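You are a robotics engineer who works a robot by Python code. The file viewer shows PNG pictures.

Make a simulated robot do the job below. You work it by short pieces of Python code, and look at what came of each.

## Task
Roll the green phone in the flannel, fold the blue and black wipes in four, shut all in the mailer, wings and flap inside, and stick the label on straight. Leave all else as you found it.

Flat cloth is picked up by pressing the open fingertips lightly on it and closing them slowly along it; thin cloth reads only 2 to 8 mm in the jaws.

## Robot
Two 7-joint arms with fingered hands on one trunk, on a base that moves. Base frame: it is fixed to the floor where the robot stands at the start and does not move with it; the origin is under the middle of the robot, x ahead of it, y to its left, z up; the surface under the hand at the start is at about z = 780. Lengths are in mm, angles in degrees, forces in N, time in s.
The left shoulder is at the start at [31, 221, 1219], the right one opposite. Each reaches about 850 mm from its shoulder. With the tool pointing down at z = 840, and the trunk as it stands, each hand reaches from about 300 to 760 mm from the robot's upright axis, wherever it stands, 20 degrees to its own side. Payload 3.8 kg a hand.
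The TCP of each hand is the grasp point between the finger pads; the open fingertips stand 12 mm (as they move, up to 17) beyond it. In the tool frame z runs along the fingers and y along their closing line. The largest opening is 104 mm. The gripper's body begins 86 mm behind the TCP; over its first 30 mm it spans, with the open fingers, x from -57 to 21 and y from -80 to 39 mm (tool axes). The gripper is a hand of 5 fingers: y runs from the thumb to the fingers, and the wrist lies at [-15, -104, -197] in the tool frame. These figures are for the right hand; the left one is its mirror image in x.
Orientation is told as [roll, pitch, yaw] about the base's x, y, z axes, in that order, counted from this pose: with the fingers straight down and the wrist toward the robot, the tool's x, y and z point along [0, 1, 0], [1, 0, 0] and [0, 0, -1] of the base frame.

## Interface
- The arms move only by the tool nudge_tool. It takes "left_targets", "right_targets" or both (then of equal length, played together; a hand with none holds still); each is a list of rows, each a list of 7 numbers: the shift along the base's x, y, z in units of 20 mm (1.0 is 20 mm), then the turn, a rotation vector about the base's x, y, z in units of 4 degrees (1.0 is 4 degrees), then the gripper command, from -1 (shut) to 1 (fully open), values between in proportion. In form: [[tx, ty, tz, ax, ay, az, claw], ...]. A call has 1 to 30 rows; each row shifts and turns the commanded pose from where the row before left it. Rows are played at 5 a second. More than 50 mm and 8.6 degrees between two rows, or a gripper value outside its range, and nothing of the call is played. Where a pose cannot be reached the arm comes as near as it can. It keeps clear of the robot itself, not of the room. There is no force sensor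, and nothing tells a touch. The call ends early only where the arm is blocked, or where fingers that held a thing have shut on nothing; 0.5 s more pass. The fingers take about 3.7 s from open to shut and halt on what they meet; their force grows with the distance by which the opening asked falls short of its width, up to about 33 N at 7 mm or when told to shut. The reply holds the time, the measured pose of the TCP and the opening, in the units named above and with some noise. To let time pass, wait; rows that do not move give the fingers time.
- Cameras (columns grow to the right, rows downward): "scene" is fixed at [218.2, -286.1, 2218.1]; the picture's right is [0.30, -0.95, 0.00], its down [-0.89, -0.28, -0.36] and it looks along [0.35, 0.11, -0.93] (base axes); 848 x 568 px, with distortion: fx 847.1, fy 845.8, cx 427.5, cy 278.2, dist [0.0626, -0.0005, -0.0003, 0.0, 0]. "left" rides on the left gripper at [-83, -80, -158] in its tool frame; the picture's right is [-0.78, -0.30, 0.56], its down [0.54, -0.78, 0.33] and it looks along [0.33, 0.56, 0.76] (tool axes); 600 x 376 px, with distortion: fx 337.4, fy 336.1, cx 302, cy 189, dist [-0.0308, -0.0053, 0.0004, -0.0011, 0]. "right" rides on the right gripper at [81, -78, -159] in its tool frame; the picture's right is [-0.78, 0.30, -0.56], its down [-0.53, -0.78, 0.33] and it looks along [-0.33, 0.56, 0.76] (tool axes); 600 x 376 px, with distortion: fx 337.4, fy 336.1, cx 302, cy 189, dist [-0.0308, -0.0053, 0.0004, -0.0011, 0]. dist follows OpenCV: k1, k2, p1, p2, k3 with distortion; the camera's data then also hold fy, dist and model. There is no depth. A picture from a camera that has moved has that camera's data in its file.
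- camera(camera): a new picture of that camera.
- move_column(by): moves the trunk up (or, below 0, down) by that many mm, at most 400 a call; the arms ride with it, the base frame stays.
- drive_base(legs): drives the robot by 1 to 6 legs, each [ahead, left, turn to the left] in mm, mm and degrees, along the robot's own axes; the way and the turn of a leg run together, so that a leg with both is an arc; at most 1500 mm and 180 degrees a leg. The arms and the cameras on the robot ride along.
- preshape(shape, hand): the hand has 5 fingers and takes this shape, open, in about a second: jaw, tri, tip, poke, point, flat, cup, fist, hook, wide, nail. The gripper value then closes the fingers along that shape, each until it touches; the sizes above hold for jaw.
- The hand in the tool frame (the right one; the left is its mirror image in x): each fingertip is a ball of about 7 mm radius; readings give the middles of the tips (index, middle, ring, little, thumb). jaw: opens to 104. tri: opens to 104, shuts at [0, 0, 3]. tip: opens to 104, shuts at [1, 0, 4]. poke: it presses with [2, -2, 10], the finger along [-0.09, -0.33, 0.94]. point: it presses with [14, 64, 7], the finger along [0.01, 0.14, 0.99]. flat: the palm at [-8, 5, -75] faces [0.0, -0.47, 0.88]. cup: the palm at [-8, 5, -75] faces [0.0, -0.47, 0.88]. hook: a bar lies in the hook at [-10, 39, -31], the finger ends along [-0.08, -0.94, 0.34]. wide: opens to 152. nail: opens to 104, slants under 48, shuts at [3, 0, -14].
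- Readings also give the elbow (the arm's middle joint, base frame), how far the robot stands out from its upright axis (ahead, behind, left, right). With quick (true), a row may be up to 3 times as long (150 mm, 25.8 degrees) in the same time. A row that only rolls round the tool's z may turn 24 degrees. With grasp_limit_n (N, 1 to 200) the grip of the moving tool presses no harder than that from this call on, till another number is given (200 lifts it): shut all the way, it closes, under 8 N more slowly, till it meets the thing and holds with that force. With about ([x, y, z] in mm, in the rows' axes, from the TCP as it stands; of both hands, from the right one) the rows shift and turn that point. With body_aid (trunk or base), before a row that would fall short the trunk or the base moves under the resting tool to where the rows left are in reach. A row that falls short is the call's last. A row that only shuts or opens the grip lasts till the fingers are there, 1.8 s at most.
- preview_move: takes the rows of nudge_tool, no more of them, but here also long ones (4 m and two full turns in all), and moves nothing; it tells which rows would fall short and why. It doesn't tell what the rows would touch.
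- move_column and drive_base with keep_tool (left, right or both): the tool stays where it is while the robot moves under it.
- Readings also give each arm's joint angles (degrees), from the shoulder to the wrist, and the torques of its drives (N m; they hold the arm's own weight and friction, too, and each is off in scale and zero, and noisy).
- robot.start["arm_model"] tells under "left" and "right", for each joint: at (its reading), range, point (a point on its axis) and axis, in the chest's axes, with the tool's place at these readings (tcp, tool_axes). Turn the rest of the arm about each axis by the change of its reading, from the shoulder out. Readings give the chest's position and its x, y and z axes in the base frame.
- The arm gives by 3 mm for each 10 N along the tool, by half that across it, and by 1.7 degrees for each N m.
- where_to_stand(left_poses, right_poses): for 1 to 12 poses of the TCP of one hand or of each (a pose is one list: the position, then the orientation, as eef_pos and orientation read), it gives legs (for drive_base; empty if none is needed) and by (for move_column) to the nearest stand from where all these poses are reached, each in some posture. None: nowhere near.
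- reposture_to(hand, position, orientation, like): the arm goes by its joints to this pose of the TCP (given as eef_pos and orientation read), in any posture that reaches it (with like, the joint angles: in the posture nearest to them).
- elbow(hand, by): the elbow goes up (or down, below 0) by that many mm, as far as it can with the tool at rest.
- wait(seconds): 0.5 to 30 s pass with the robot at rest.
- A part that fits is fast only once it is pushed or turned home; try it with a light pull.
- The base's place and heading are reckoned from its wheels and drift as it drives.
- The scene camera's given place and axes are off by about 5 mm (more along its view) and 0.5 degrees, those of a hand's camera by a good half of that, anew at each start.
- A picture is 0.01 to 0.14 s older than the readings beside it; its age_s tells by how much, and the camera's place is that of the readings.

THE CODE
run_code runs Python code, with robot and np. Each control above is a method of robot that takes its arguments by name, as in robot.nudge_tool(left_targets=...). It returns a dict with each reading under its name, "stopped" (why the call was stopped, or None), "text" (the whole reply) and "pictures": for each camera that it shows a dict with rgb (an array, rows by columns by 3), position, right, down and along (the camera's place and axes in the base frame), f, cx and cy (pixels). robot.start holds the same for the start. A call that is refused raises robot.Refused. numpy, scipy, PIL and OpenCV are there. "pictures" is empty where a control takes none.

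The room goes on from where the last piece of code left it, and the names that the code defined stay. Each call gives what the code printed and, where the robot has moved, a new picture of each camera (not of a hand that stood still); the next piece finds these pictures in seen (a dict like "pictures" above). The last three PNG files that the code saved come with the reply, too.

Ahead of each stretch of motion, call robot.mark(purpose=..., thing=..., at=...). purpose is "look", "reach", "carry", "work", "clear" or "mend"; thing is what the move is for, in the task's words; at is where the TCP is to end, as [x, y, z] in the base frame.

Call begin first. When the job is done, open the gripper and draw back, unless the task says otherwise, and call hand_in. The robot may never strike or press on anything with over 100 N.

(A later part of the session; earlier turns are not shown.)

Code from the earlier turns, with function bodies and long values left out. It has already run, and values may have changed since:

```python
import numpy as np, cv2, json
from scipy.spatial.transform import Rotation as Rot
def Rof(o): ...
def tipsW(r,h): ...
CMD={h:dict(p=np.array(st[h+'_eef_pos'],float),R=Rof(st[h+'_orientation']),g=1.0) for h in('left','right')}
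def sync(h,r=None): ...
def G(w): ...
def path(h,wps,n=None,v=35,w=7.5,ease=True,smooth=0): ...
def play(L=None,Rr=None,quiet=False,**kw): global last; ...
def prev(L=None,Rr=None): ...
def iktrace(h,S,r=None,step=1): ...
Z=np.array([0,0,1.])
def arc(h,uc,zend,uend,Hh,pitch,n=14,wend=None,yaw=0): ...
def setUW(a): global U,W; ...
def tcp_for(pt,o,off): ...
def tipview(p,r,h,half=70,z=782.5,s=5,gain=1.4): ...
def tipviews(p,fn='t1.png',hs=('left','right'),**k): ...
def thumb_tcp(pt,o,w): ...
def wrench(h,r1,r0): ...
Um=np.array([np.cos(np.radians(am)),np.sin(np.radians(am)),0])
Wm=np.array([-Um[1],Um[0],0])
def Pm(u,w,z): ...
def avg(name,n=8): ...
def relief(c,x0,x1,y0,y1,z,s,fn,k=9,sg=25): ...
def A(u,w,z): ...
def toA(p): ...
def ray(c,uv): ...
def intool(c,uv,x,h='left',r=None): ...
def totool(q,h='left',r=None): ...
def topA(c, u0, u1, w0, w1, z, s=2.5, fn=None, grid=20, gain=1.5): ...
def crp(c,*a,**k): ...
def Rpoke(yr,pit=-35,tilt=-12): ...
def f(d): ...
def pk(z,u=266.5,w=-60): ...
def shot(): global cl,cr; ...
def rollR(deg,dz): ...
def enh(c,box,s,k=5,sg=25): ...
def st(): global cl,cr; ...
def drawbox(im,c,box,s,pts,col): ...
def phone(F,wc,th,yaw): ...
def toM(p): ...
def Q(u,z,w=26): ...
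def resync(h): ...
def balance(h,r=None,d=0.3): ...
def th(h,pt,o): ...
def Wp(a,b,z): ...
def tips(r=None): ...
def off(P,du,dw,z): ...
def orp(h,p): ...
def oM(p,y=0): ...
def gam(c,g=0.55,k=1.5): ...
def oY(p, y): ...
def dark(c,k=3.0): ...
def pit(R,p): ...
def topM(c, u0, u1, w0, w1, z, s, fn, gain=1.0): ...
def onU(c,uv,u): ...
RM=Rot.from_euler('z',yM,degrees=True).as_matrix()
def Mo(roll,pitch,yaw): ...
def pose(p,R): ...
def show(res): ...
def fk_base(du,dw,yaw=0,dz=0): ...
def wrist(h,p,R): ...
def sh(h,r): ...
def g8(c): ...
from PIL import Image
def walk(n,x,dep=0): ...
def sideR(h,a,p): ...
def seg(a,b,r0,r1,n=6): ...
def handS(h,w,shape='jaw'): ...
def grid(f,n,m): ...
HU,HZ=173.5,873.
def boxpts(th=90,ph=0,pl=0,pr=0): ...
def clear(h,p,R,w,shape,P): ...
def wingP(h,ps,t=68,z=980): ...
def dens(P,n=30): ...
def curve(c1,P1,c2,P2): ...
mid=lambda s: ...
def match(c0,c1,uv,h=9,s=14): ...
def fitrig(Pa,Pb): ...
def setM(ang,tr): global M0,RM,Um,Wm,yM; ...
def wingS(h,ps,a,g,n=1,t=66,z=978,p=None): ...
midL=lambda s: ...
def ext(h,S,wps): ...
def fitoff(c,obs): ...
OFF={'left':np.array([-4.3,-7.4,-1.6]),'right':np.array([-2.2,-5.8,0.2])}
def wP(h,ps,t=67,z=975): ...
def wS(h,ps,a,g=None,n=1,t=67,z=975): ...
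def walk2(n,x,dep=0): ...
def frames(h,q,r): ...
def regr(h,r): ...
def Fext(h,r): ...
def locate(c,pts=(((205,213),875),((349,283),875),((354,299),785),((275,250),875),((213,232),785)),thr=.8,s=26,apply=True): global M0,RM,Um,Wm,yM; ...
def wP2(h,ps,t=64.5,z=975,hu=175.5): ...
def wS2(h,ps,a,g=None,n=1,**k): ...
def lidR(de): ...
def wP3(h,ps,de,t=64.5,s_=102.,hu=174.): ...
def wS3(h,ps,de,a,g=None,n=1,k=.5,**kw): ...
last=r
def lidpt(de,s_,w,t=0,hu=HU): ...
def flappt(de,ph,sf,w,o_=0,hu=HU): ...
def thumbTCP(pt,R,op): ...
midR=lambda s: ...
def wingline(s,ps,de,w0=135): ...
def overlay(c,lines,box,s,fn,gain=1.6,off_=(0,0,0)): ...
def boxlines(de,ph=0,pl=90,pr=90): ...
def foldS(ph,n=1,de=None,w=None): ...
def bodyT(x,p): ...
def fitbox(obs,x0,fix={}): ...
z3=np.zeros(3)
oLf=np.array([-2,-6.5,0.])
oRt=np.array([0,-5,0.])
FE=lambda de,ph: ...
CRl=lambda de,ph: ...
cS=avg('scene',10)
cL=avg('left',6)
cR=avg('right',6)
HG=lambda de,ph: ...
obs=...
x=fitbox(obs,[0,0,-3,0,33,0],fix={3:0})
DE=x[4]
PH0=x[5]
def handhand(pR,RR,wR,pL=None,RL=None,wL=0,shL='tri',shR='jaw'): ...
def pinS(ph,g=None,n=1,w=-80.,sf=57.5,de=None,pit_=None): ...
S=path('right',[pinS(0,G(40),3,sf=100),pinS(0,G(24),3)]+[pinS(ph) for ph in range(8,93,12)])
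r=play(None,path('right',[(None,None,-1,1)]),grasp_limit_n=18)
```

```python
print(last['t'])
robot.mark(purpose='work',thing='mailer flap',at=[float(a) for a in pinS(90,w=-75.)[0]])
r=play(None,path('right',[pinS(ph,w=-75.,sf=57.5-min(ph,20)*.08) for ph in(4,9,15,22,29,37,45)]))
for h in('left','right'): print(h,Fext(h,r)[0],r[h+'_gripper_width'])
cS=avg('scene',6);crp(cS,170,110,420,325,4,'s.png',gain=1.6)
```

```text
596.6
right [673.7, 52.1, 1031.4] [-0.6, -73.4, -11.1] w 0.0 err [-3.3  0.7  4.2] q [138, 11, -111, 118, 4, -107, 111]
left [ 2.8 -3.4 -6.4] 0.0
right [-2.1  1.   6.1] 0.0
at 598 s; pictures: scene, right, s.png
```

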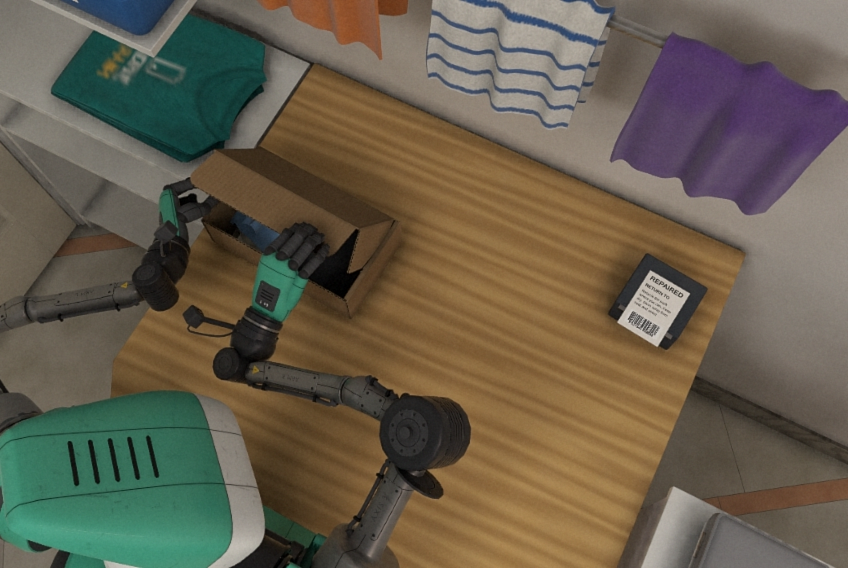

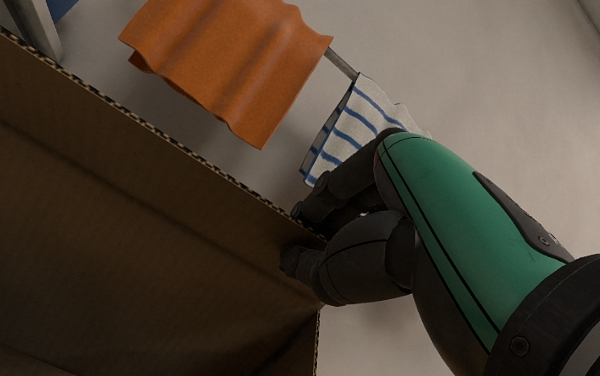

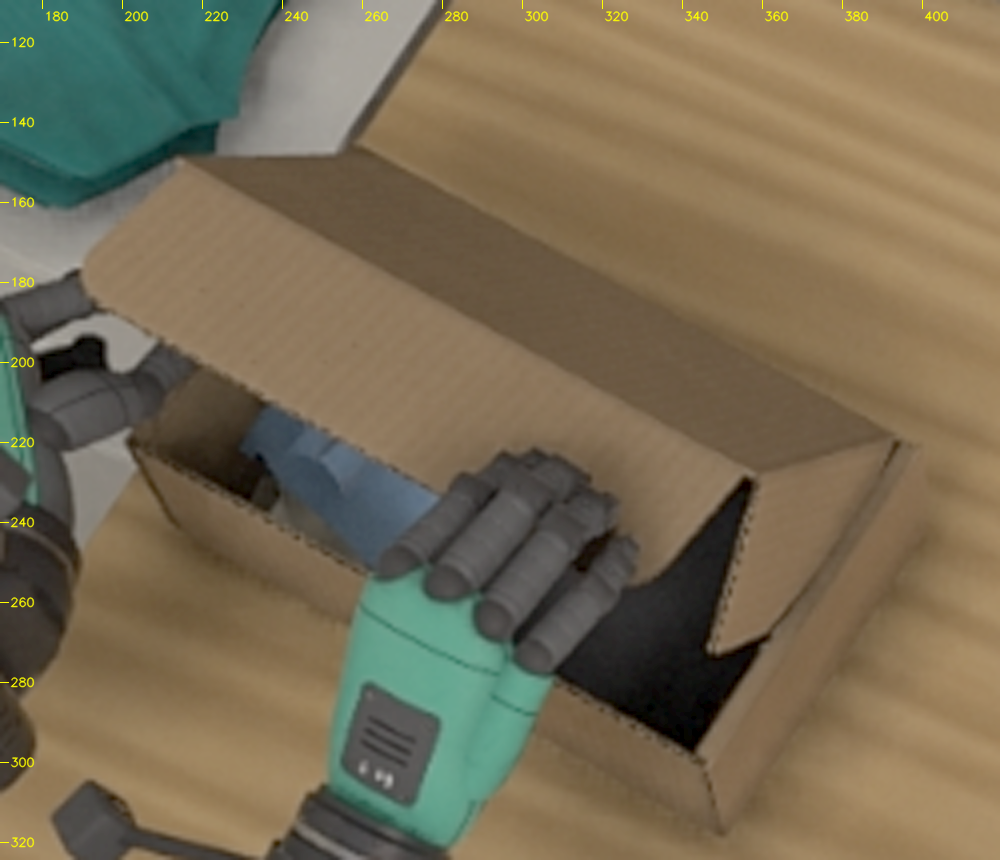

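```python
pL=np.array(r['left_eef_pos']);RL=Rof(r['left_orientation'])
for ph in(70,90,100,110): print(ph,clear('left',pL-RM@oLf,RL,0,'tri',boxpts(90-DE,ph,90,88))['flap'])
S=path('right',[pinS(ph,w=-75.,sf=55.9) for ph in(53,61,69,77,85,92)])
pv=prev(None,S)
if 'every row' in pv['text']:
    r=play(None,S)
    for h in('left','right'): print(h,Fext(h,r)[0],r[h+'_gripper_width'])
    print(r['right_elbow'])
    cS=avg('scene',6);crp(cS,170,110,420,325,4,'s.png',gain=1.6)
```

```text
70 (38, 'thumb')
90 (20, 'thumb')
100 (16, 'thumb')
110 (15, 'thumb')
every row is in reach
right fingertips at the last pose, as now bent (base frame): [[689.0, 54.0, 989.0], [684.0, 38.0, 989.0], [678.0, 23.0, 989.0], [662.0, 9.0, 988.0], [688.0, 48.0, 977.0]]
right [678.9, 51.1, 989.7] [-178.6, -83.8, 167.1] w 0.9 err [-6.3  1.4  7.5] q [119, 8, -120, 106, -35, -115, 108]
left [ 2.2 -2.4 -6.2] 0.0
right [-6.4  0.9 13.1] 0.9
[448.1, -210.9, 1025.0]
at 600 s; pictures: scene, right, s.png
```

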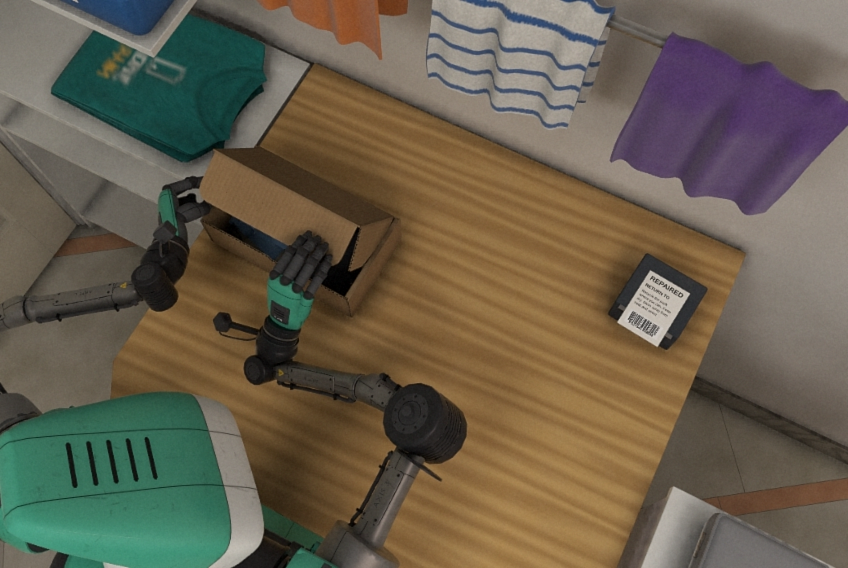

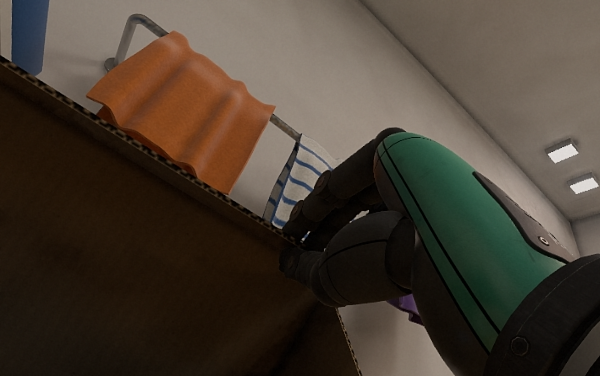

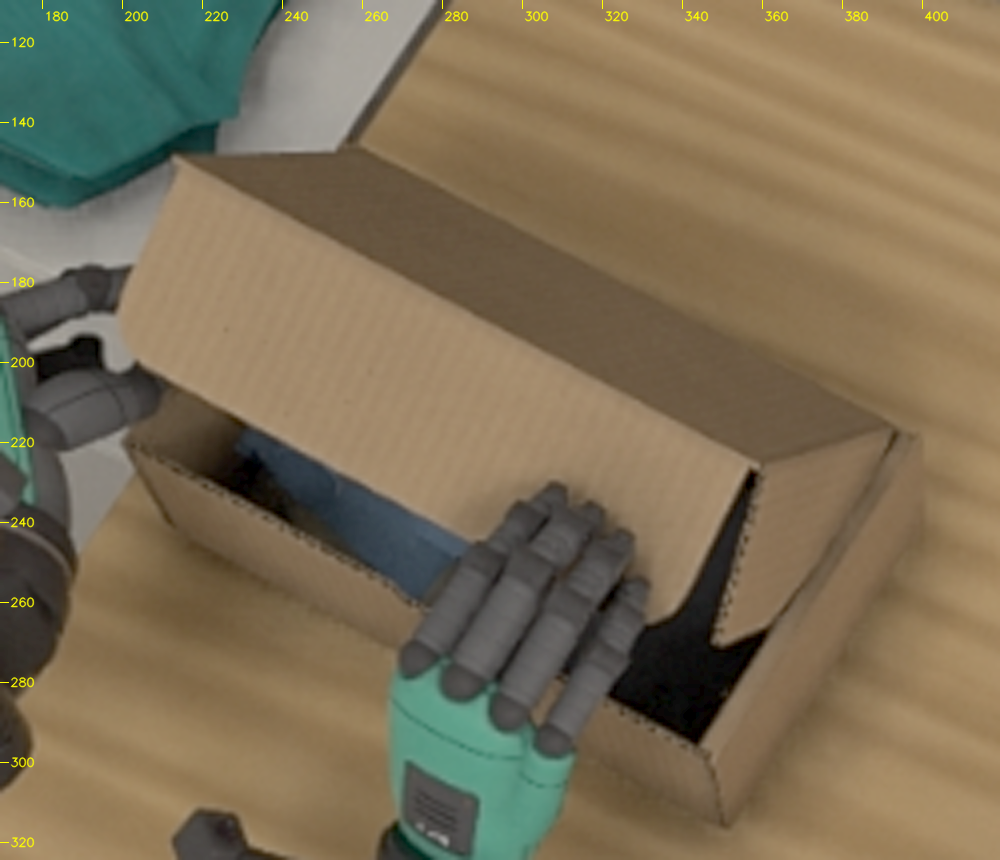

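```python
WW=-38.
def thP(u,z,pit_,op,n,w=None):
    R=Mo(0,pit_,0);return (thumbTCP([u,WW if w is None else w,z],R,op),R,G(op),n)
S=path('right',[pinS(78,G(0),1,w=-75.,sf=56),pinS(66,G(14),2,w=-75.,sf=56,pit_=-84),pinS(60,G(32),3,w=-75.,sf=72,pit_=-78),
   thP(-26,998,-70,50,3,-73),thP(-30,1040,-52,72,4,-62),thP(-4,1056,-38,88,3,-48),thP(20,1052,-28,98,2)],smooth=1)
for p,R,g in S: print(toM(p),[clear('right',p-RM@OFF['right'],R,(g+1)*52,'jaw',boxpts(90-DE,ph,88,88))['flap'] for ph in(45,60)],handhand(p,R,(g+1)*52))
pv=prev(None,S)
```

```text
[ 29.3 -80.  992.9] [(5, 'f1'), (-7, 'f1')] (37, 'cam', 'wrist')
[  26.6  -80.  1000.4] [(-3, 'f1'), (-5, 'f1')] (29, 'cam', 'wrist')
[  24.1  -80.  1005.2] [(-7, 'f1'), (0, 'f1')] (24, 'cam', 'wrist')
[  19.6  -80.  1008. ] [(-6, 'f1'), (6, 'f1')] (22, 'cam', 'wrist')
[  14.2  -80.  1009.9] [(-6, 'f1'), (11, 'f1')] (20, 'cam', 'wrist')
[   7.9  -79.8 1012.8] [(-2, 'f1'), (14, 'thumb')] (20, 'cam', 'wrist')
[ 1.0000e-01 -7.9300e+01  1.0177e+03] [(4, 'f1'), (14, 'thumb')] (22, 'cam', 'wrist')
[  -8.5  -78.7 1023.7] [(12, 'f1'), (18, 'thumb')] (27, 'cam', 'wrist')
[ -14.1  -77.5 1031. ] [(22, 'f0'), (22, 'thumb')] (33, 'cam', 'wrist')
[ -14.   -75.3 1041.2] [(33, 'thumb'), (24, 'thumb')] (42, 'cam', 'wrist')
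[ -11.   -72.5 1052.8] [(29, 'thumb'), (26, 'thumb')] (55, 'cam', 'wrist')
[  -8.   -69.8 1064.4] [(28, 'thumb'), (31, 'thumb')] (72, 'cam', 'wrist')
[  -2.3  -66.5 1074.2] [(27, 'thumb'), (35, 'thumb')] (88, 'cam', 'wrist')
[   8.5  -62.3 1080.6] [(23, 'thumb'), (36, 'thumb')] (91, 'cam', 'cam')
[  21.9  -57.7 1085.2] [(20, 'thumb'), (36, 'thumb')] (91, 'cam', 'cam')
[  36.2  -52.9 1087.5] [(17, 'thumb'), (37, 'thumb')] (93, 'cam', 'cam')
[  52.2  -48.  1085.3] [(15, 'thumb'), (36, 'thumb')] (95, 'cam', 'cam')
[  69.   -43.  1080.8] [(16, 'thumb'), (34, 'thumb')] (100, 'cam', 'cam')
every row is in reach
right fingertips at the last pose, as now bent (base frame): [[735.0, 82.0, 1081.0], [733.0, 65.0, 1081.0], [726.0, 50.0, 1084.0], [716.0, 38.0, 1094.0], [722.0, 79.0, 1075.0]]
at 600 s; pictures: scene
```

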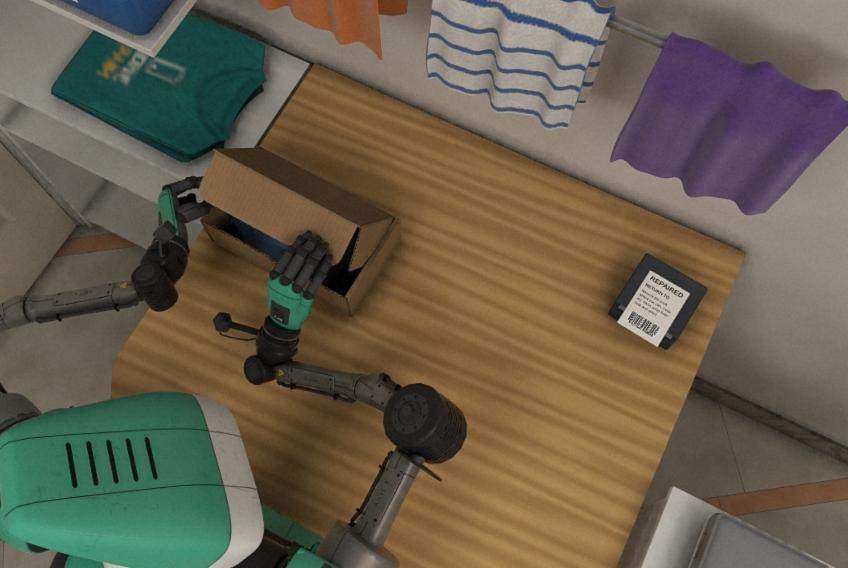

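```python
robot.mark(purpose='reach',thing='mailer flap',at=[float(a) for a in S[-1][0]])
Srest=S[12:]
r=play(None,S[:12])
for h in('left','right'): print(h,Fext(h,r)[0],r[h+'_gripper_width'])
cS=avg('scene',8);crp(cS,170,110,420,325,4,'s.png',gain=1.6)
cR=avg('right',4);cL=avg('left',4);Image.fromarray(np.clip(cL['rgb']*1.6,0,255).astype(np.uint8)).save('l.png')
```

```text
right [644.9, 68.7, 1064.5] [0.3, -56.3, -11.9] w 64.9 err [-0.8  0.4  0.1] q [117, 12, -78, 118, 6, -110, 80]
left [-0.5  0.7  0.9] 0.0
right [ 0.1 -0.3 -1.3] 64.9
at 603 s; pictures: scene, right, s.png, l.png
```

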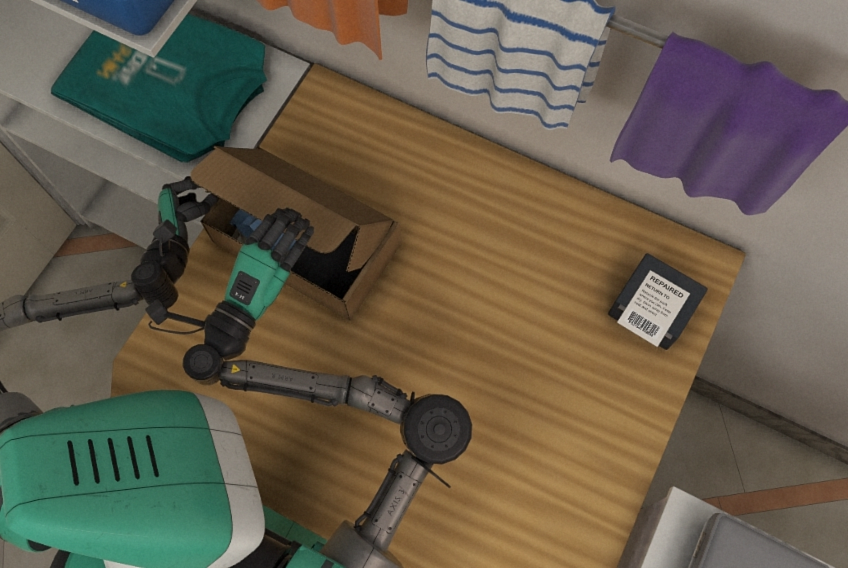

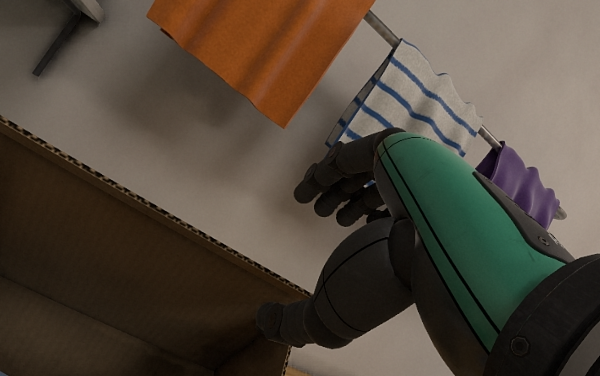

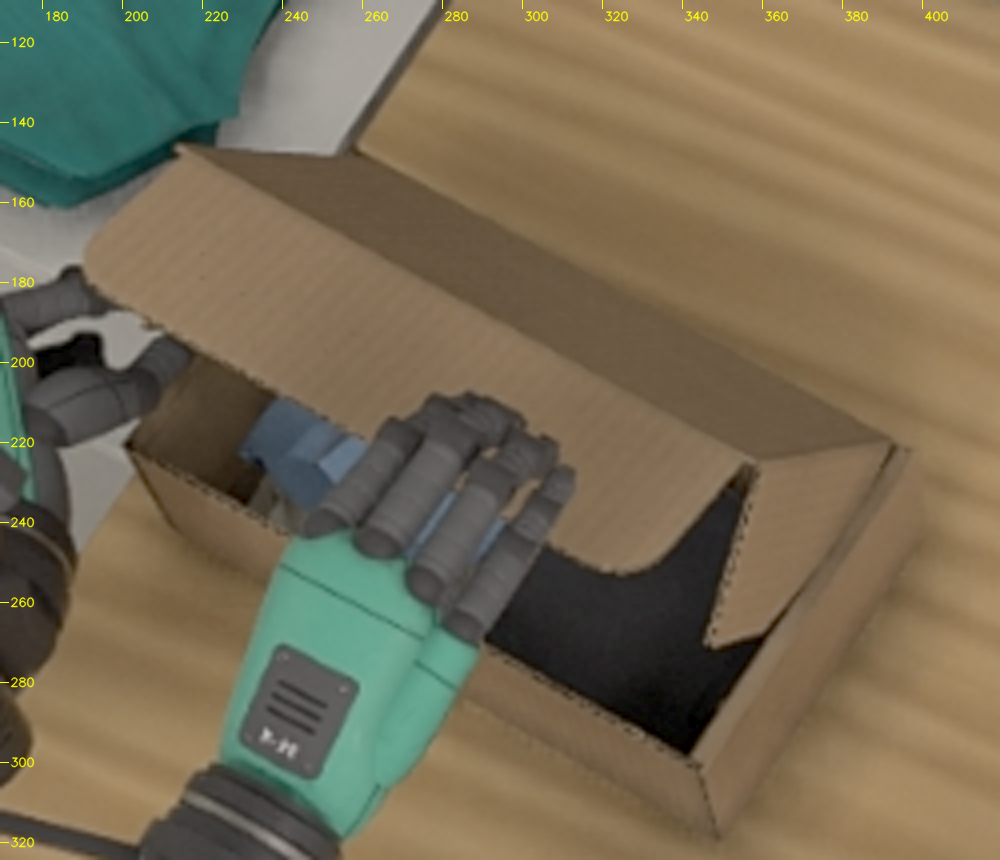

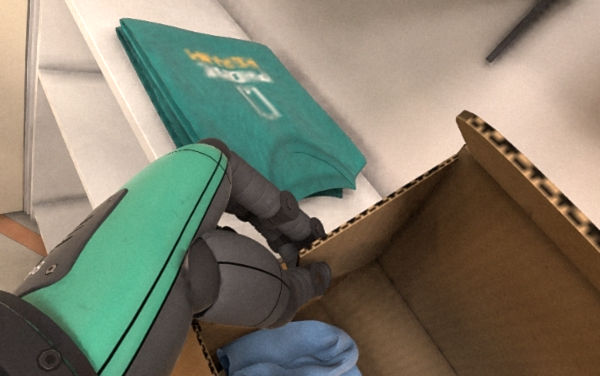

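```python
cs_=lambda u,w,z:(lambda de,ph:np.array([u,w,z]))
obs=[(cS,z3,cs_(0,-147.5,875),(344.5,301)),(cS,z3,cs_(0,-147.5,781.5),(349.5,319)),(cS,z3,cs_(172,-149,875),(397,221.5)),(cS,z3,cs_(0,146.5,875),(201,221)),
 (cS,z3,lambda de,ph:lidpt(de,167,-137),(357.5,225)),(cS,z3,lambda de,ph:lidpt(de,167,137),(213.5,145.5)),(cS,z3,FE,(308,247)),(cS,z3,FE,(225,200)),
 (cL,oLf,lambda de,ph:lidpt(de,0,135),(376,259)),(cL,oLf,FE,(560,200)),
 (cR,oRt,FE,(50,148)),(cR,oRt,FE,(260,268)),(cR,oRt,CRl,(100,322))]
x=fitbox(obs,[0,0,-1,0,33,40],fix={3:0})
print(flappt(x[4],x[5],79,0),toM(tipsW(r,'right')[4]))
```

```text
u,w,yaw,tip,lid,flap [  8.6   6.6  -2.1  -0.   56.8 -35.1] res [ -0.6  -5.   -0.8  -5.    1.7  -4.3   0.8  -7.1 -12.7  31.7  -8.3  31.8
  -5.3  -5.6   5.8  -7.   -0.7   2.7   2.4 -23.7  -0.6]
[   4.50962743    0.         1037.79657232] [ -28.6  -70.1 1029.6]
at 603 s; pictures: none, as the robot has not moved
```

```python
FEs=lambda a,b:(lambda de,ph:[flappt(de,ph,79,a),flappt(de,ph,79,b)])
CRs=lambda a,b:(lambda de,ph:[lidpt(de,167,a),lidpt(de,167,b)])
obs=obs[:9]+[(cL,oLf,FEs(100,70),(560,200)),(cR,oRt,FEs(30,-10),(50,148)),(cR,oRt,FEs(-40,-80),(260,268)),(cR,oRt,CRs(20,-20),(100,322))]
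x=fitbox(obs[:9],[0,0,-1,0,33,40],fix={3:0})
x=fitbox(obs,x,fix={3:0})
print(flappt(x[4],x[5],79,0),toM(tipsW(r,'right')[4]))
```

```text
u,w,yaw,tip,lid,flap [-1.8  1.4 -1.3 -0.  32.7 42.6] res [-0.5  0.5 -0.7  0.2  0.8  0.1 -0.9 -0.1  1.3 -0.1  0.3  0.9 -0.5  0.5
  0.4 -1.  -0. ]
u,w,yaw,tip,lid,flap [  8.7   6.4  -2.   -0.   56.7 -34.5] res [ -0.4  -5.   -0.6  -5.1   1.8  -4.5   0.9  -7.1 -12.5  31.5  -8.2  31.7
  -5.1  -5.3   5.8  -7.   -0.2   3.9   2.9 -22.9  -0.6]
[   3.97114187    0.         1037.75302216] [ -28.6  -70.1 1029.6]
at 603 s; pictures: none, as the robot has not moved
```

```python
x=fitbox(obs[:9],[0,0,-1,0,33,40],fix={3:0});setM(x[2],x[:2]);DE=x[4]
OP=52.
def wedS(ph,sf,pit_,n=1,de=None,op=None,o_=8.5):
    de=DE if de is None else de;op=OP if op is None else op;R=Mo(0,pit_,0)
    return (thumbTCP(flappt(de,ph,sf,WW,o_),R,op),R,G(op),n)
S=path('right',[thP(-14,1056,-46,56,2,-58),thP(10,1058,-36,OP,2,-45),wedS(43,61,-30,2,o_=12)]+[wedS(ph,np.interp(ph,[43,108],[60,51]),np.interp(ph,[43,80,108],[-29,-25,-24])) for ph in(48,56,64,72,80,88,96)],smooth=0)
for (p,R,g),ph in zip(S,[43]*6+[48,56,64,72,80,88,96]):
    c_=clear('right',p-RM@OFF['right'],R,(g+1)*52,'jaw',boxpts(90-DE,ph,88,88));print(toM(p),c_['flap'],c_['lid'],handhand(p,R,OP))
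pv=prev(None,S)
if 'every row' in pv['text']:
    robot.mark(purpose='work',thing='mailer flap',at=[float(a) for a in wedS(108,51,-12)[0]])
    r=play(None,S)
    for h in('left','right'): print(h,Fext(h,r)[0],r[h+'_gripper_width'])
    print([toM(p) for p in tipsW(r,'right')],flappt(DE,96,52.7,WW,8.5))
    cS=avg('scene',8);crp(cS,170,110,420,325,4,'s.png',gain=1.6)
    cL=avg('left',4);Image.fromarray(np.clip(cL['rgb']*1.6,0,255).astype(np.uint8)).save('l.png')
```

```text
u,w,yaw,tip,lid,flap [-1.8  1.4 -1.3 -0.  32.7 42.6] res [-0.5  0.5 -0.7  0.2  0.8  0.1 -0.9 -0.1  1.3 -0.1  0.3  0.9 -0.5  0.5
  0.4 -1.  -0. ]
[   2.3  -67.2 1073.9] (20, 'thumb') (96, 'f1') (88, 'cam', 'wrist')
[   9.1  -63.  1083.4] (23, 'thumb') (97, 'f1') (93, 'cam', 'cam')
[  22.5  -56.5 1081.6] (18, 'thumb') (86, 'f0') (89, 'cam', 'cam')
[  35.9  -50.  1079.8] (18, 'thumb') (77, 'f1') (87, 'cam', 'cam')
[  45.6  -46.5 1069.6] (12, 'thumb') (64, 'f0') (80, 'cam', 'cam')
[  55.3  -43.  1059.3] (5, 'thumb') (52, 'f1') (74, 'cam', 'cam')
[  54.8  -43.  1049.8] (2, 'thumb') (42, 'f1') (69, 'cam', 'cam')
[  54.3  -43.  1041.3] (2, 'thumb') (32, 'f1') (63, 'cam', 'cam')
[  54.8  -43.  1032.8] (1, 'thumb') (24, 'f1') (58, 'cam', 'cam')
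[  56.4  -43.  1024.6] (1, 'thumb') (15, 'f1') (53, 'cam', 'cam')
[  59.1  -43.  1016.8] (1, 'thumb') (8, 'f1') (48, 'cam', 'cam')
[  62.5  -43.  1009.8] (1, 'thumb') (6, 'f1') (43, 'cam', 'cam')
[  66.7  -43.  1003.5] (1, 'thumb') (6, 'f1') (39, 'cam', 'cam')
every row is in reach
right fingertips at the last pose, as now bent (base frame): [[759.0, 78.0, 1016.0], [755.0, 61.0, 1016.0], [750.0, 45.0, 1020.0], [743.0, 31.0, 1033.0], [686.0, 88.0, 984.0]]
right [719.3, 80.8, 1005.9] [0.0, -24.4, -12.7] w 53.9 err [-2.2  0.8  2.4] q [115, 4, -70, 90, 32, -100, 73]
left [ 0.2 -1.2 -2.8] 0.0
right [-2.1  0.   3.3] 53.9
[array([  95.9,  -36.9, 1015.9]), array([  96.1,  -53.4, 1015.7]), array([  94.9,  -70.2, 1019.7]), array([  90.7,  -84.8, 1031.9]), array([ 31.8, -44. , 988.2])] [ 36.92700992 -38.         987.32373742]
at 606 s; pictures: scene, right, s.png, l.png
```

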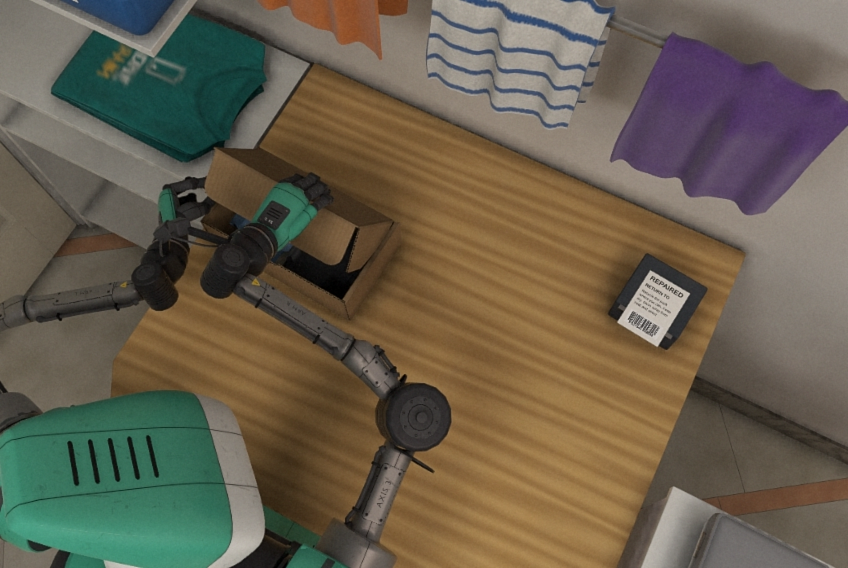

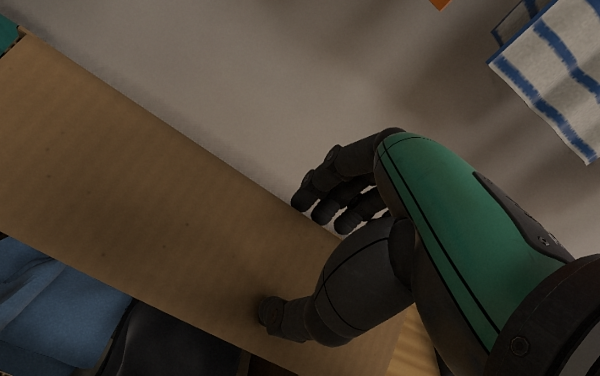

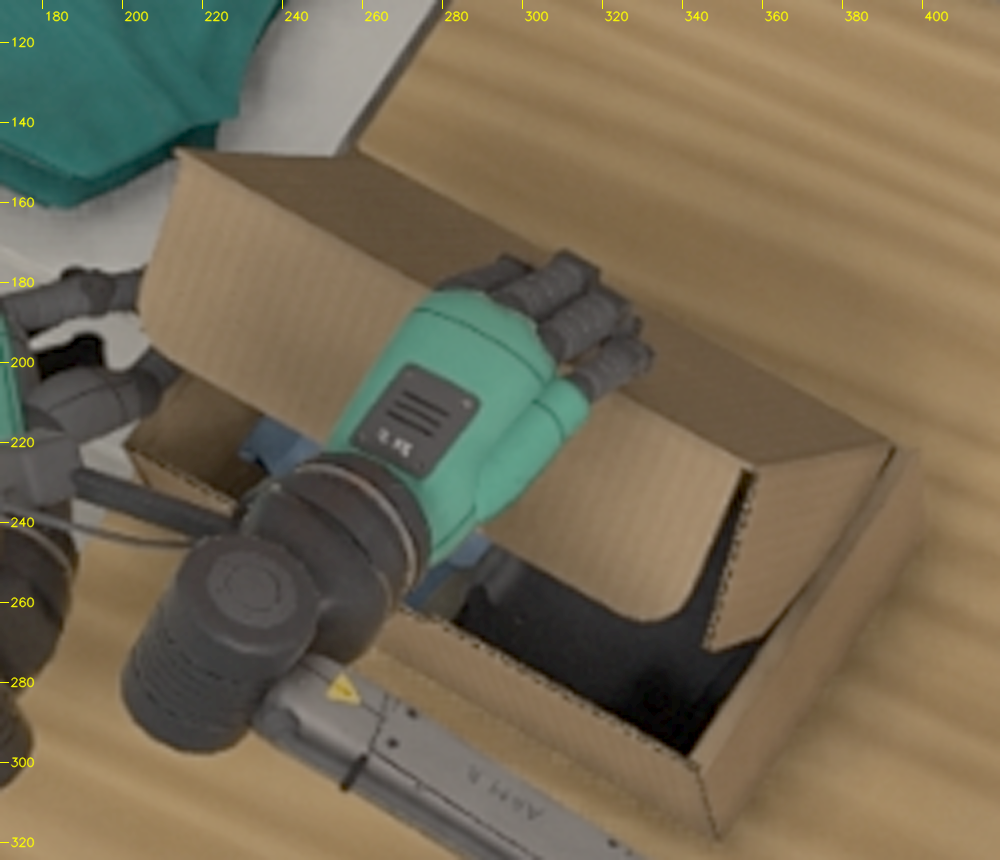

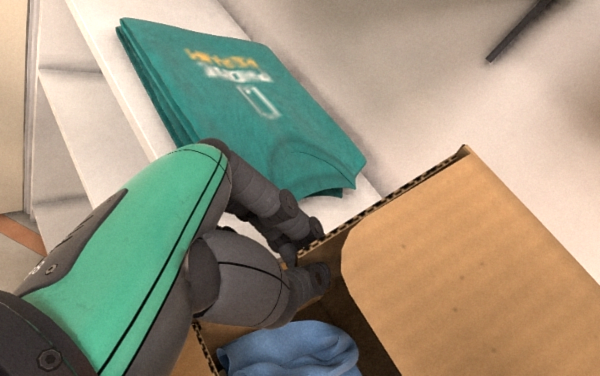

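```python
base=[(cS,z3,cs_(0,-147.5,875),(344,301)),(cS,z3,cs_(0,-147.5,781.5),(349,319)),(cS,z3,cs_(172,-149,875),(398,222)),(cS,z3,cs_(0,146.5,875),(201,221))]
x=fitbox(base+[(cS,z3,lambda de,ph:lidpt(de,167,-137),(357.5,226.5)),(cS,z3,lambda de,ph:lidpt(de,167,137),(213.5,146.5)),(cS,z3,FE,(310,255.5)),(cS,z3,FE,(235,210.5)),(cL,oLf,FEs(100,70),(380,340))],[0,0,0,0,33,90],fix={3:0})
def wed2(ph,sf,pit_,n=1,de=None,op=None,comp=(5,0,-1)):
    p,R,g,n=wedS(ph,sf,pit_,n,de,op);return (p+RM@np.array(comp,float),R,g,n)
S=path('right',[wed2(98,52,-23,comp=(2,0,0)),wed2(103,51.5,-20,comp=(4,0,-1)),wed2(107,51,-16),wed2(110,50.5,-12)])
def lidgap(p,de): q=np.array(p)-[HU,0,873];D_=np.radians(de);return (q[0]*np.cos(D_)+q[2]*np.sin(D_)).round(1),(-q[0]*np.sin(D_)+q[2]*np.cos(D_)).round(1)
for p,R,g in S: print(lidgap(toM(p+R@[0,34,4]),x[4]))
r=play(None,S)
for h in('left','right'): print(h,Fext(h,r)[0],r[h+'_gripper_width'])
print([toM(p) for p in tipsW(r,'right')],[lidgap(toM(p),x[4]) for p in tipsW(r,'right')[:3]])
cS=avg('scene',8);crp(cS,170,110,420,325,4,'s.png',gain=1.6)
cL=avg('left',4);Image.fromarray(np.clip(cL['rgb']*1.6,0,255).astype(np.uint8)).save('l.png')
```

```text
u,w,yaw,tip,lid,flap [ 0.8  0.4 -0.4  0.  33.4 91.6] res [-0.3  0.5 -0.4  0.2  0.  -0.1 -0.5 -1.   0.7 -0.2  0.5  0.4 -1.2  1.3
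  0.   0. ]
(np.float64(17.7), np.float64(154.0))
(np.float64(18.6), np.float64(144.0))
(np.float64(18.8), np.float64(135.5))
(np.float64(18.0), np.float64(128.5))
right [734.6, 77.0, 988.0] [-0.1, -11.7, -12.7] w 52.6 err [-3.3  0.7  1. ] q [114, 1, -66, 77, 40, -100, 66]
left [ 1.6 -0.2 -0.6] 0.0
right [-4.1 -0.3  2.7] 52.6
[array([113.1, -37.2, 990.8]), array([113.3, -53.7, 990.6]), array([112.9, -70.5, 994.8]), array([ 111.5,  -85. , 1007.7]), array([ 46.9, -42.8, 978.6])] [(np.float64(14.5), np.float64(131.6)), (np.float64(14.6), np.float64(131.3)), (np.float64(16.6), np.float64(135.0))]
at 607 s; pictures: scene, right, s.png, l.png
```

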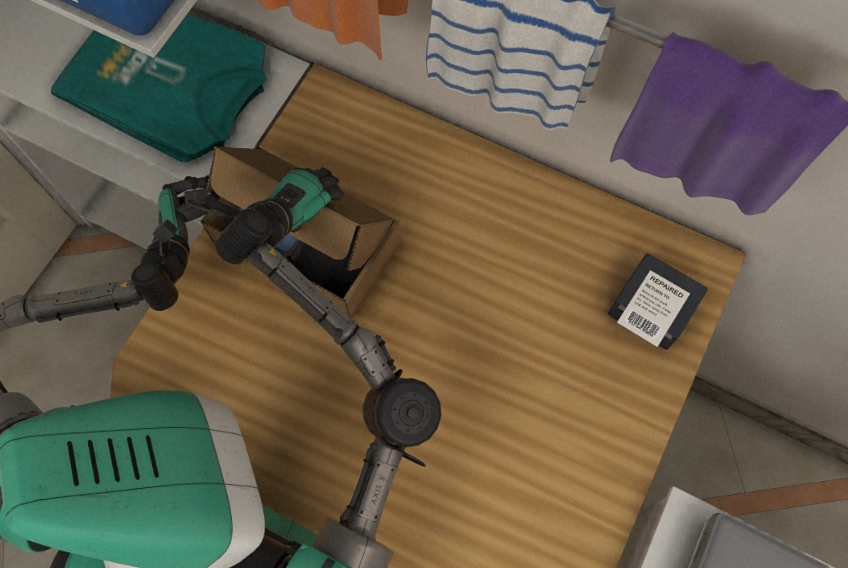

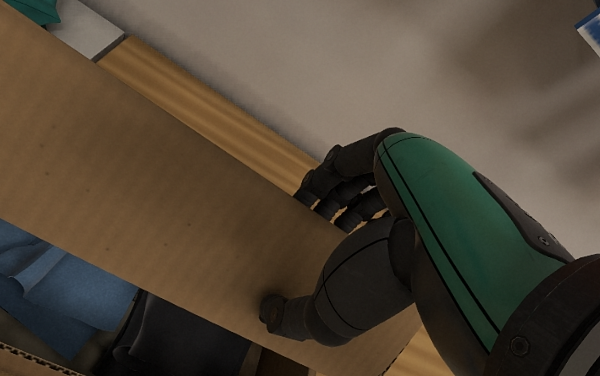

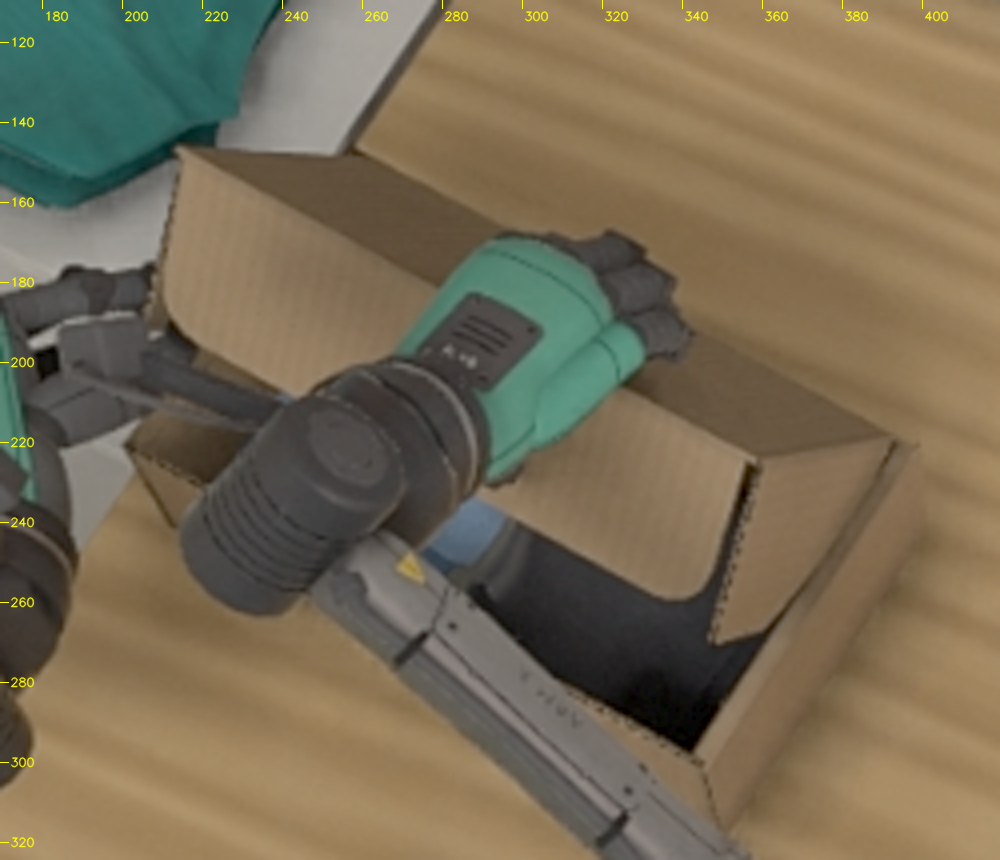

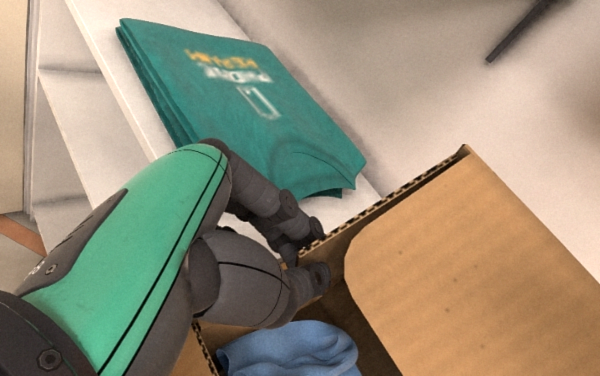

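```python
base=[(cS,z3,cs_(0,-147.5,875),(345.5,300.5)),(cS,z3,cs_(172,-149,875),(399,221)),(cS,z3,cs_(0,146.5,875),(201,221))]
x=fitbox(base+[(cS,z3,lambda de,ph:lidpt(de,167,-137),(358.3,225)),(cS,z3,lambda de,ph:lidpt(de,167,137),(213.5,146.3)),(cS,z3,FE,(315,249.5)),(cS,z3,FE,(235,205))],[0,0,0,0,33,105],fix={3:0})
r=play(None,path('right',[wed2(110.5,50.5,-7),wed2(111,50.5,-2)]))
for h in('left','right'): print(h,Fext(h,r)[0],r[h+'_gripper_width'])
print([toM(p) for p in tipsW(r,'right')],[lidgap(toM(p)-[x[0],0,0],x[4]) for p in tipsW(r,'right')[:3]])
```

```text
u,w,yaw,tip,lid,flap [  1.6  -0.5   0.2   0.   33.3 106.4] res [-0.6  0.2 -0.6 -0.3 -0.2 -0.5  0.9 -0.   0.5  0.6 -0.3  0.3  0. ]
right [736.4, 76.1, 982.6] [0.1, -1.9, -12.7] w 52.8 err [-3.2  0.2  2.1] q [117, -2, -66, 67, 50, -99, 62]
left [ 4.4 -0.  -1.2] 0.0
right [-1.7 -0.1  4.7] 52.8
[array([115.5, -37.1, 979.7]), array([116.2, -54.6, 980. ]), array([115.6, -70.9, 983.7]), array([116.4, -85.5, 996.6]), array([ 47.7, -43.3, 979.2])] [(np.float64(8.7), np.float64(121.9)), (np.float64(9.5), np.float64(121.8)), (np.float64(11.0), np.float64(125.2))]
at 608 s; pictures: scene, right
```

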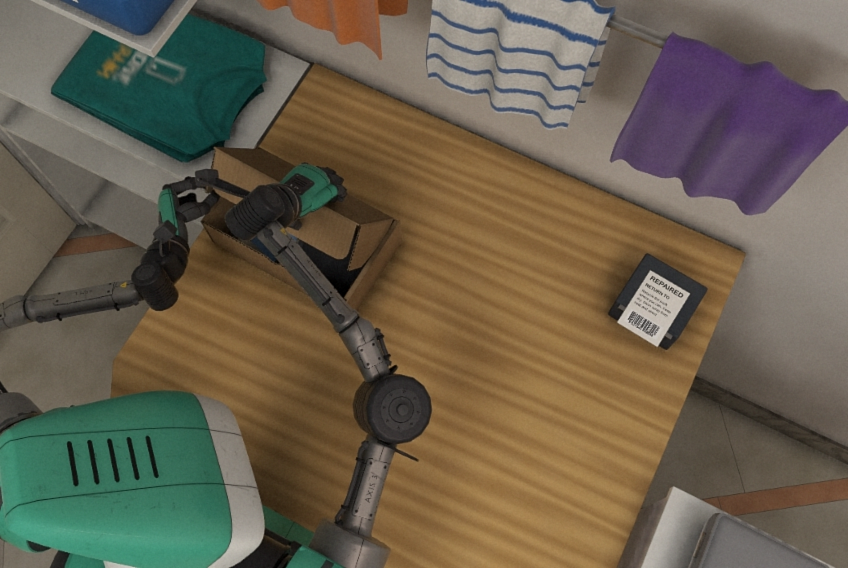

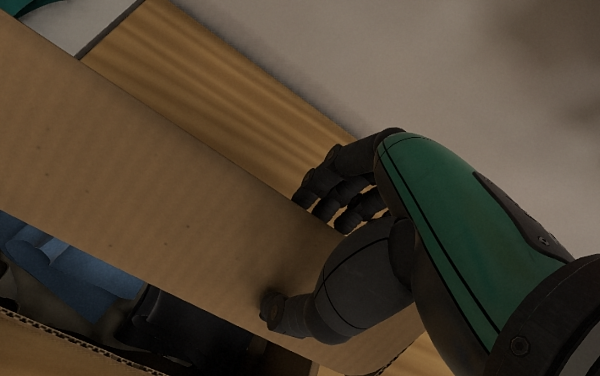

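```python
sync('left');CMD['left']['g']=-1
pL=CMD['left']['p'];RL=CMD['left']['R'];print(toM(pL))
Rz_=lambda a:Rot.from_euler('z',a,degrees=True).as_matrix()
Rend=sideR('left',42,30)
SL=path('left',[(None,None,G(22),3),(pL-18*Um+2*Wm,Rz_(-6)@RL,G(22),2),(pL-36*Um+14*Wm-2*Z,Rz_(-17)@RL,G(22),2),(Pm(14,195,925),sideR('left',48,27),G(22),3),(Pm(18,235,940),Rend,G(22),2)],smooth=1)
Pb_=boxpts(90-33,107,88,88)
for p,R,g in SL:
    c_=clear('left',p-RM@oLf,R,(g+1)*52,'tri',Pb_);print(toM(p),c_['flap'],c_['wl'],c_['walls'])
iktrace('left',SL,step=2);pv=prev(SL,None)
```

```text
[ 57.2 135.8 917.9]
[ 57.2 135.8 917.9] (14, 'thumb') (-1, 'thumb') (27, 'f1')
[ 57.2 135.8 917.9] (14, 'thumb') (3, 'thumb') (27, 'f1')
[ 55.  136.1 917.9] (15, 'thumb') (6, 'thumb') (28, 'f1')
[ 48.2 136.8 917.9] (19, 'thumb') (5, 'thumb') (29, 'f1')
[ 39.2 139.1 917.6] (23, 'thumb') (4, 'thumb') (29, 'f1')
[ 30.2 143.8 916.9] (29, 'thumb') (8, 'thumb') (30, 'f1')
[ 22.9 152.1 916.9] (35, 'thumb') (15, 'thumb') (34, 'thumb')
[ 18.8 164.9 918.9] (41, 'thumb') (23, 'thumb') (36, 'thumb')
[ 16.4 179.9 922. ] (51, 'thumb') (35, 'thumb') (44, 'thumb')
[ 15.1 196.2 926.1] (63, 'thumb') (49, 'thumb') (57, 'thumb')
[ 16.  215.  932.5] (78, 'thumb') (66, 'thumb') (74, 'thumb')
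[ 18. 235. 940.] (96, 'thumb') (85, 'thumb') (95, 'thumb')
0 [752. 256. 918.] [-68.  -1.  61.] [ 72.  72. -53. 132.  12. -79. 154.] 0.0 0.0 elbow [374. 539. 936.]
2 [750. 257. 918.] [-68.  -1.  61.] [ 72.  72. -53. 133.  12. -79. 154.] 0.0 0.0 elbow [372. 540. 937.]
4 [735. 264. 918.] [-68.  -1.  55.] [ 71.  81. -53. 136.  15. -68. 155.] 0.0 0.0 elbow [339. 559. 963.]
6 [722. 280. 917.] [-68.  -1.  44.] [ 70.  95. -54. 136.  18. -45. 156.] 0.0 0.0 elbow [ 286.  576. 1007.]
8 [722. 309. 922.] [-65.  -0.  38.] [ 68. 103. -51. 131.  32. -30. 144.] 0.0 0.0 elbow [ 258.  577. 1033.]
10 [729. 343. 932.] [-62.  -0.  32.] [ 51. 112. -37. 123.  56. -14. 123.] 0.0 0.0 elbow [ 249.  566. 1083.]
11 [736. 362. 940.] [-60.   0.  29.] [ 57. 109. -40. 118.  90. -16.  85.] 0.0 0.0 elbow [ 248.  571. 1066.]
every row is in reach
left fingertips at the last pose, as now bent (base frame): [[744.0, 357.0, 945.0], [738.0, 367.0, 931.0], [699.0, 420.0, 951.0], [693.0, 429.0, 943.0], [729.0, 356.0, 938.0]]
at 608 s; pictures: scene
```

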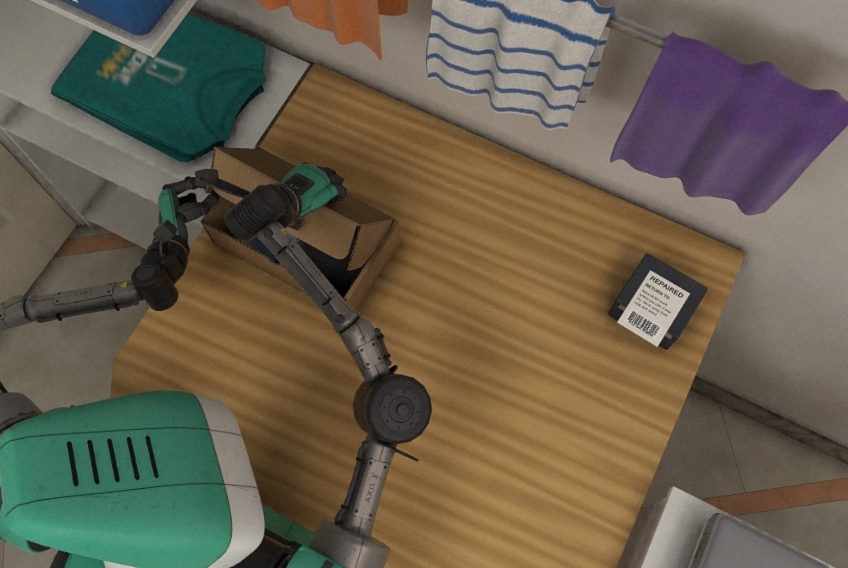

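```python
SL=path('left',[(None,None,G(22),3),(pL-18*Um+1*Wm,Rz_(-5)@RL,G(22),2),(pL-37*Um+12*Wm-2*Z,Rz_(-12)@RL,G(22),2),(Pm(14,190,925),sideR('left',57,27),G(22),3),(Pm(16,222,935),sideR('left',55,30),G(22),2)],smooth=1)
robot.mark(purpose='clear',thing='mailer wing',at=[float(a) for a in SL[-1][0]])
pv=prev(SL,None)
if 'every row' in pv['text']:
    r=play(SL,None)
    for h in('left','right'): print(h,Fext(h,r)[0],r[h+'_gripper_width'])
    print([toM(p) for p in tipsW(r,'right')])
    cS=avg('scene',8);crp(cS,170,110,420,325,4,'s.png',gain=1.6)
```

```text
every row is in reach
left fingertips at the last pose, as now bent (base frame): [[740.0, 347.0, 940.0], [731.0, 355.0, 926.0], [682.0, 398.0, 946.0], [674.0, 405.0, 938.0], [725.0, 342.0, 933.0]]
left [730.8, 349.1, 935.5] [-60.1, -0.3, 42.0] w 23.4 err [-0.2 -0.6  0.5] q [66, 106, -46, 128, 46, -32, 132]
left [-1.3  0.1  0.8] 23.4
right [-0.1 -0.2  3.1] 51.6
[array([115.9, -37.9, 979.8]), array([116.3, -54.4, 979.2]), array([116.6, -71.1, 983.5]), array([117.3, -85.7, 996.4]), array([ 48.8, -43.3, 978.7])]
at 613 s; pictures: scene, left, s.png
```

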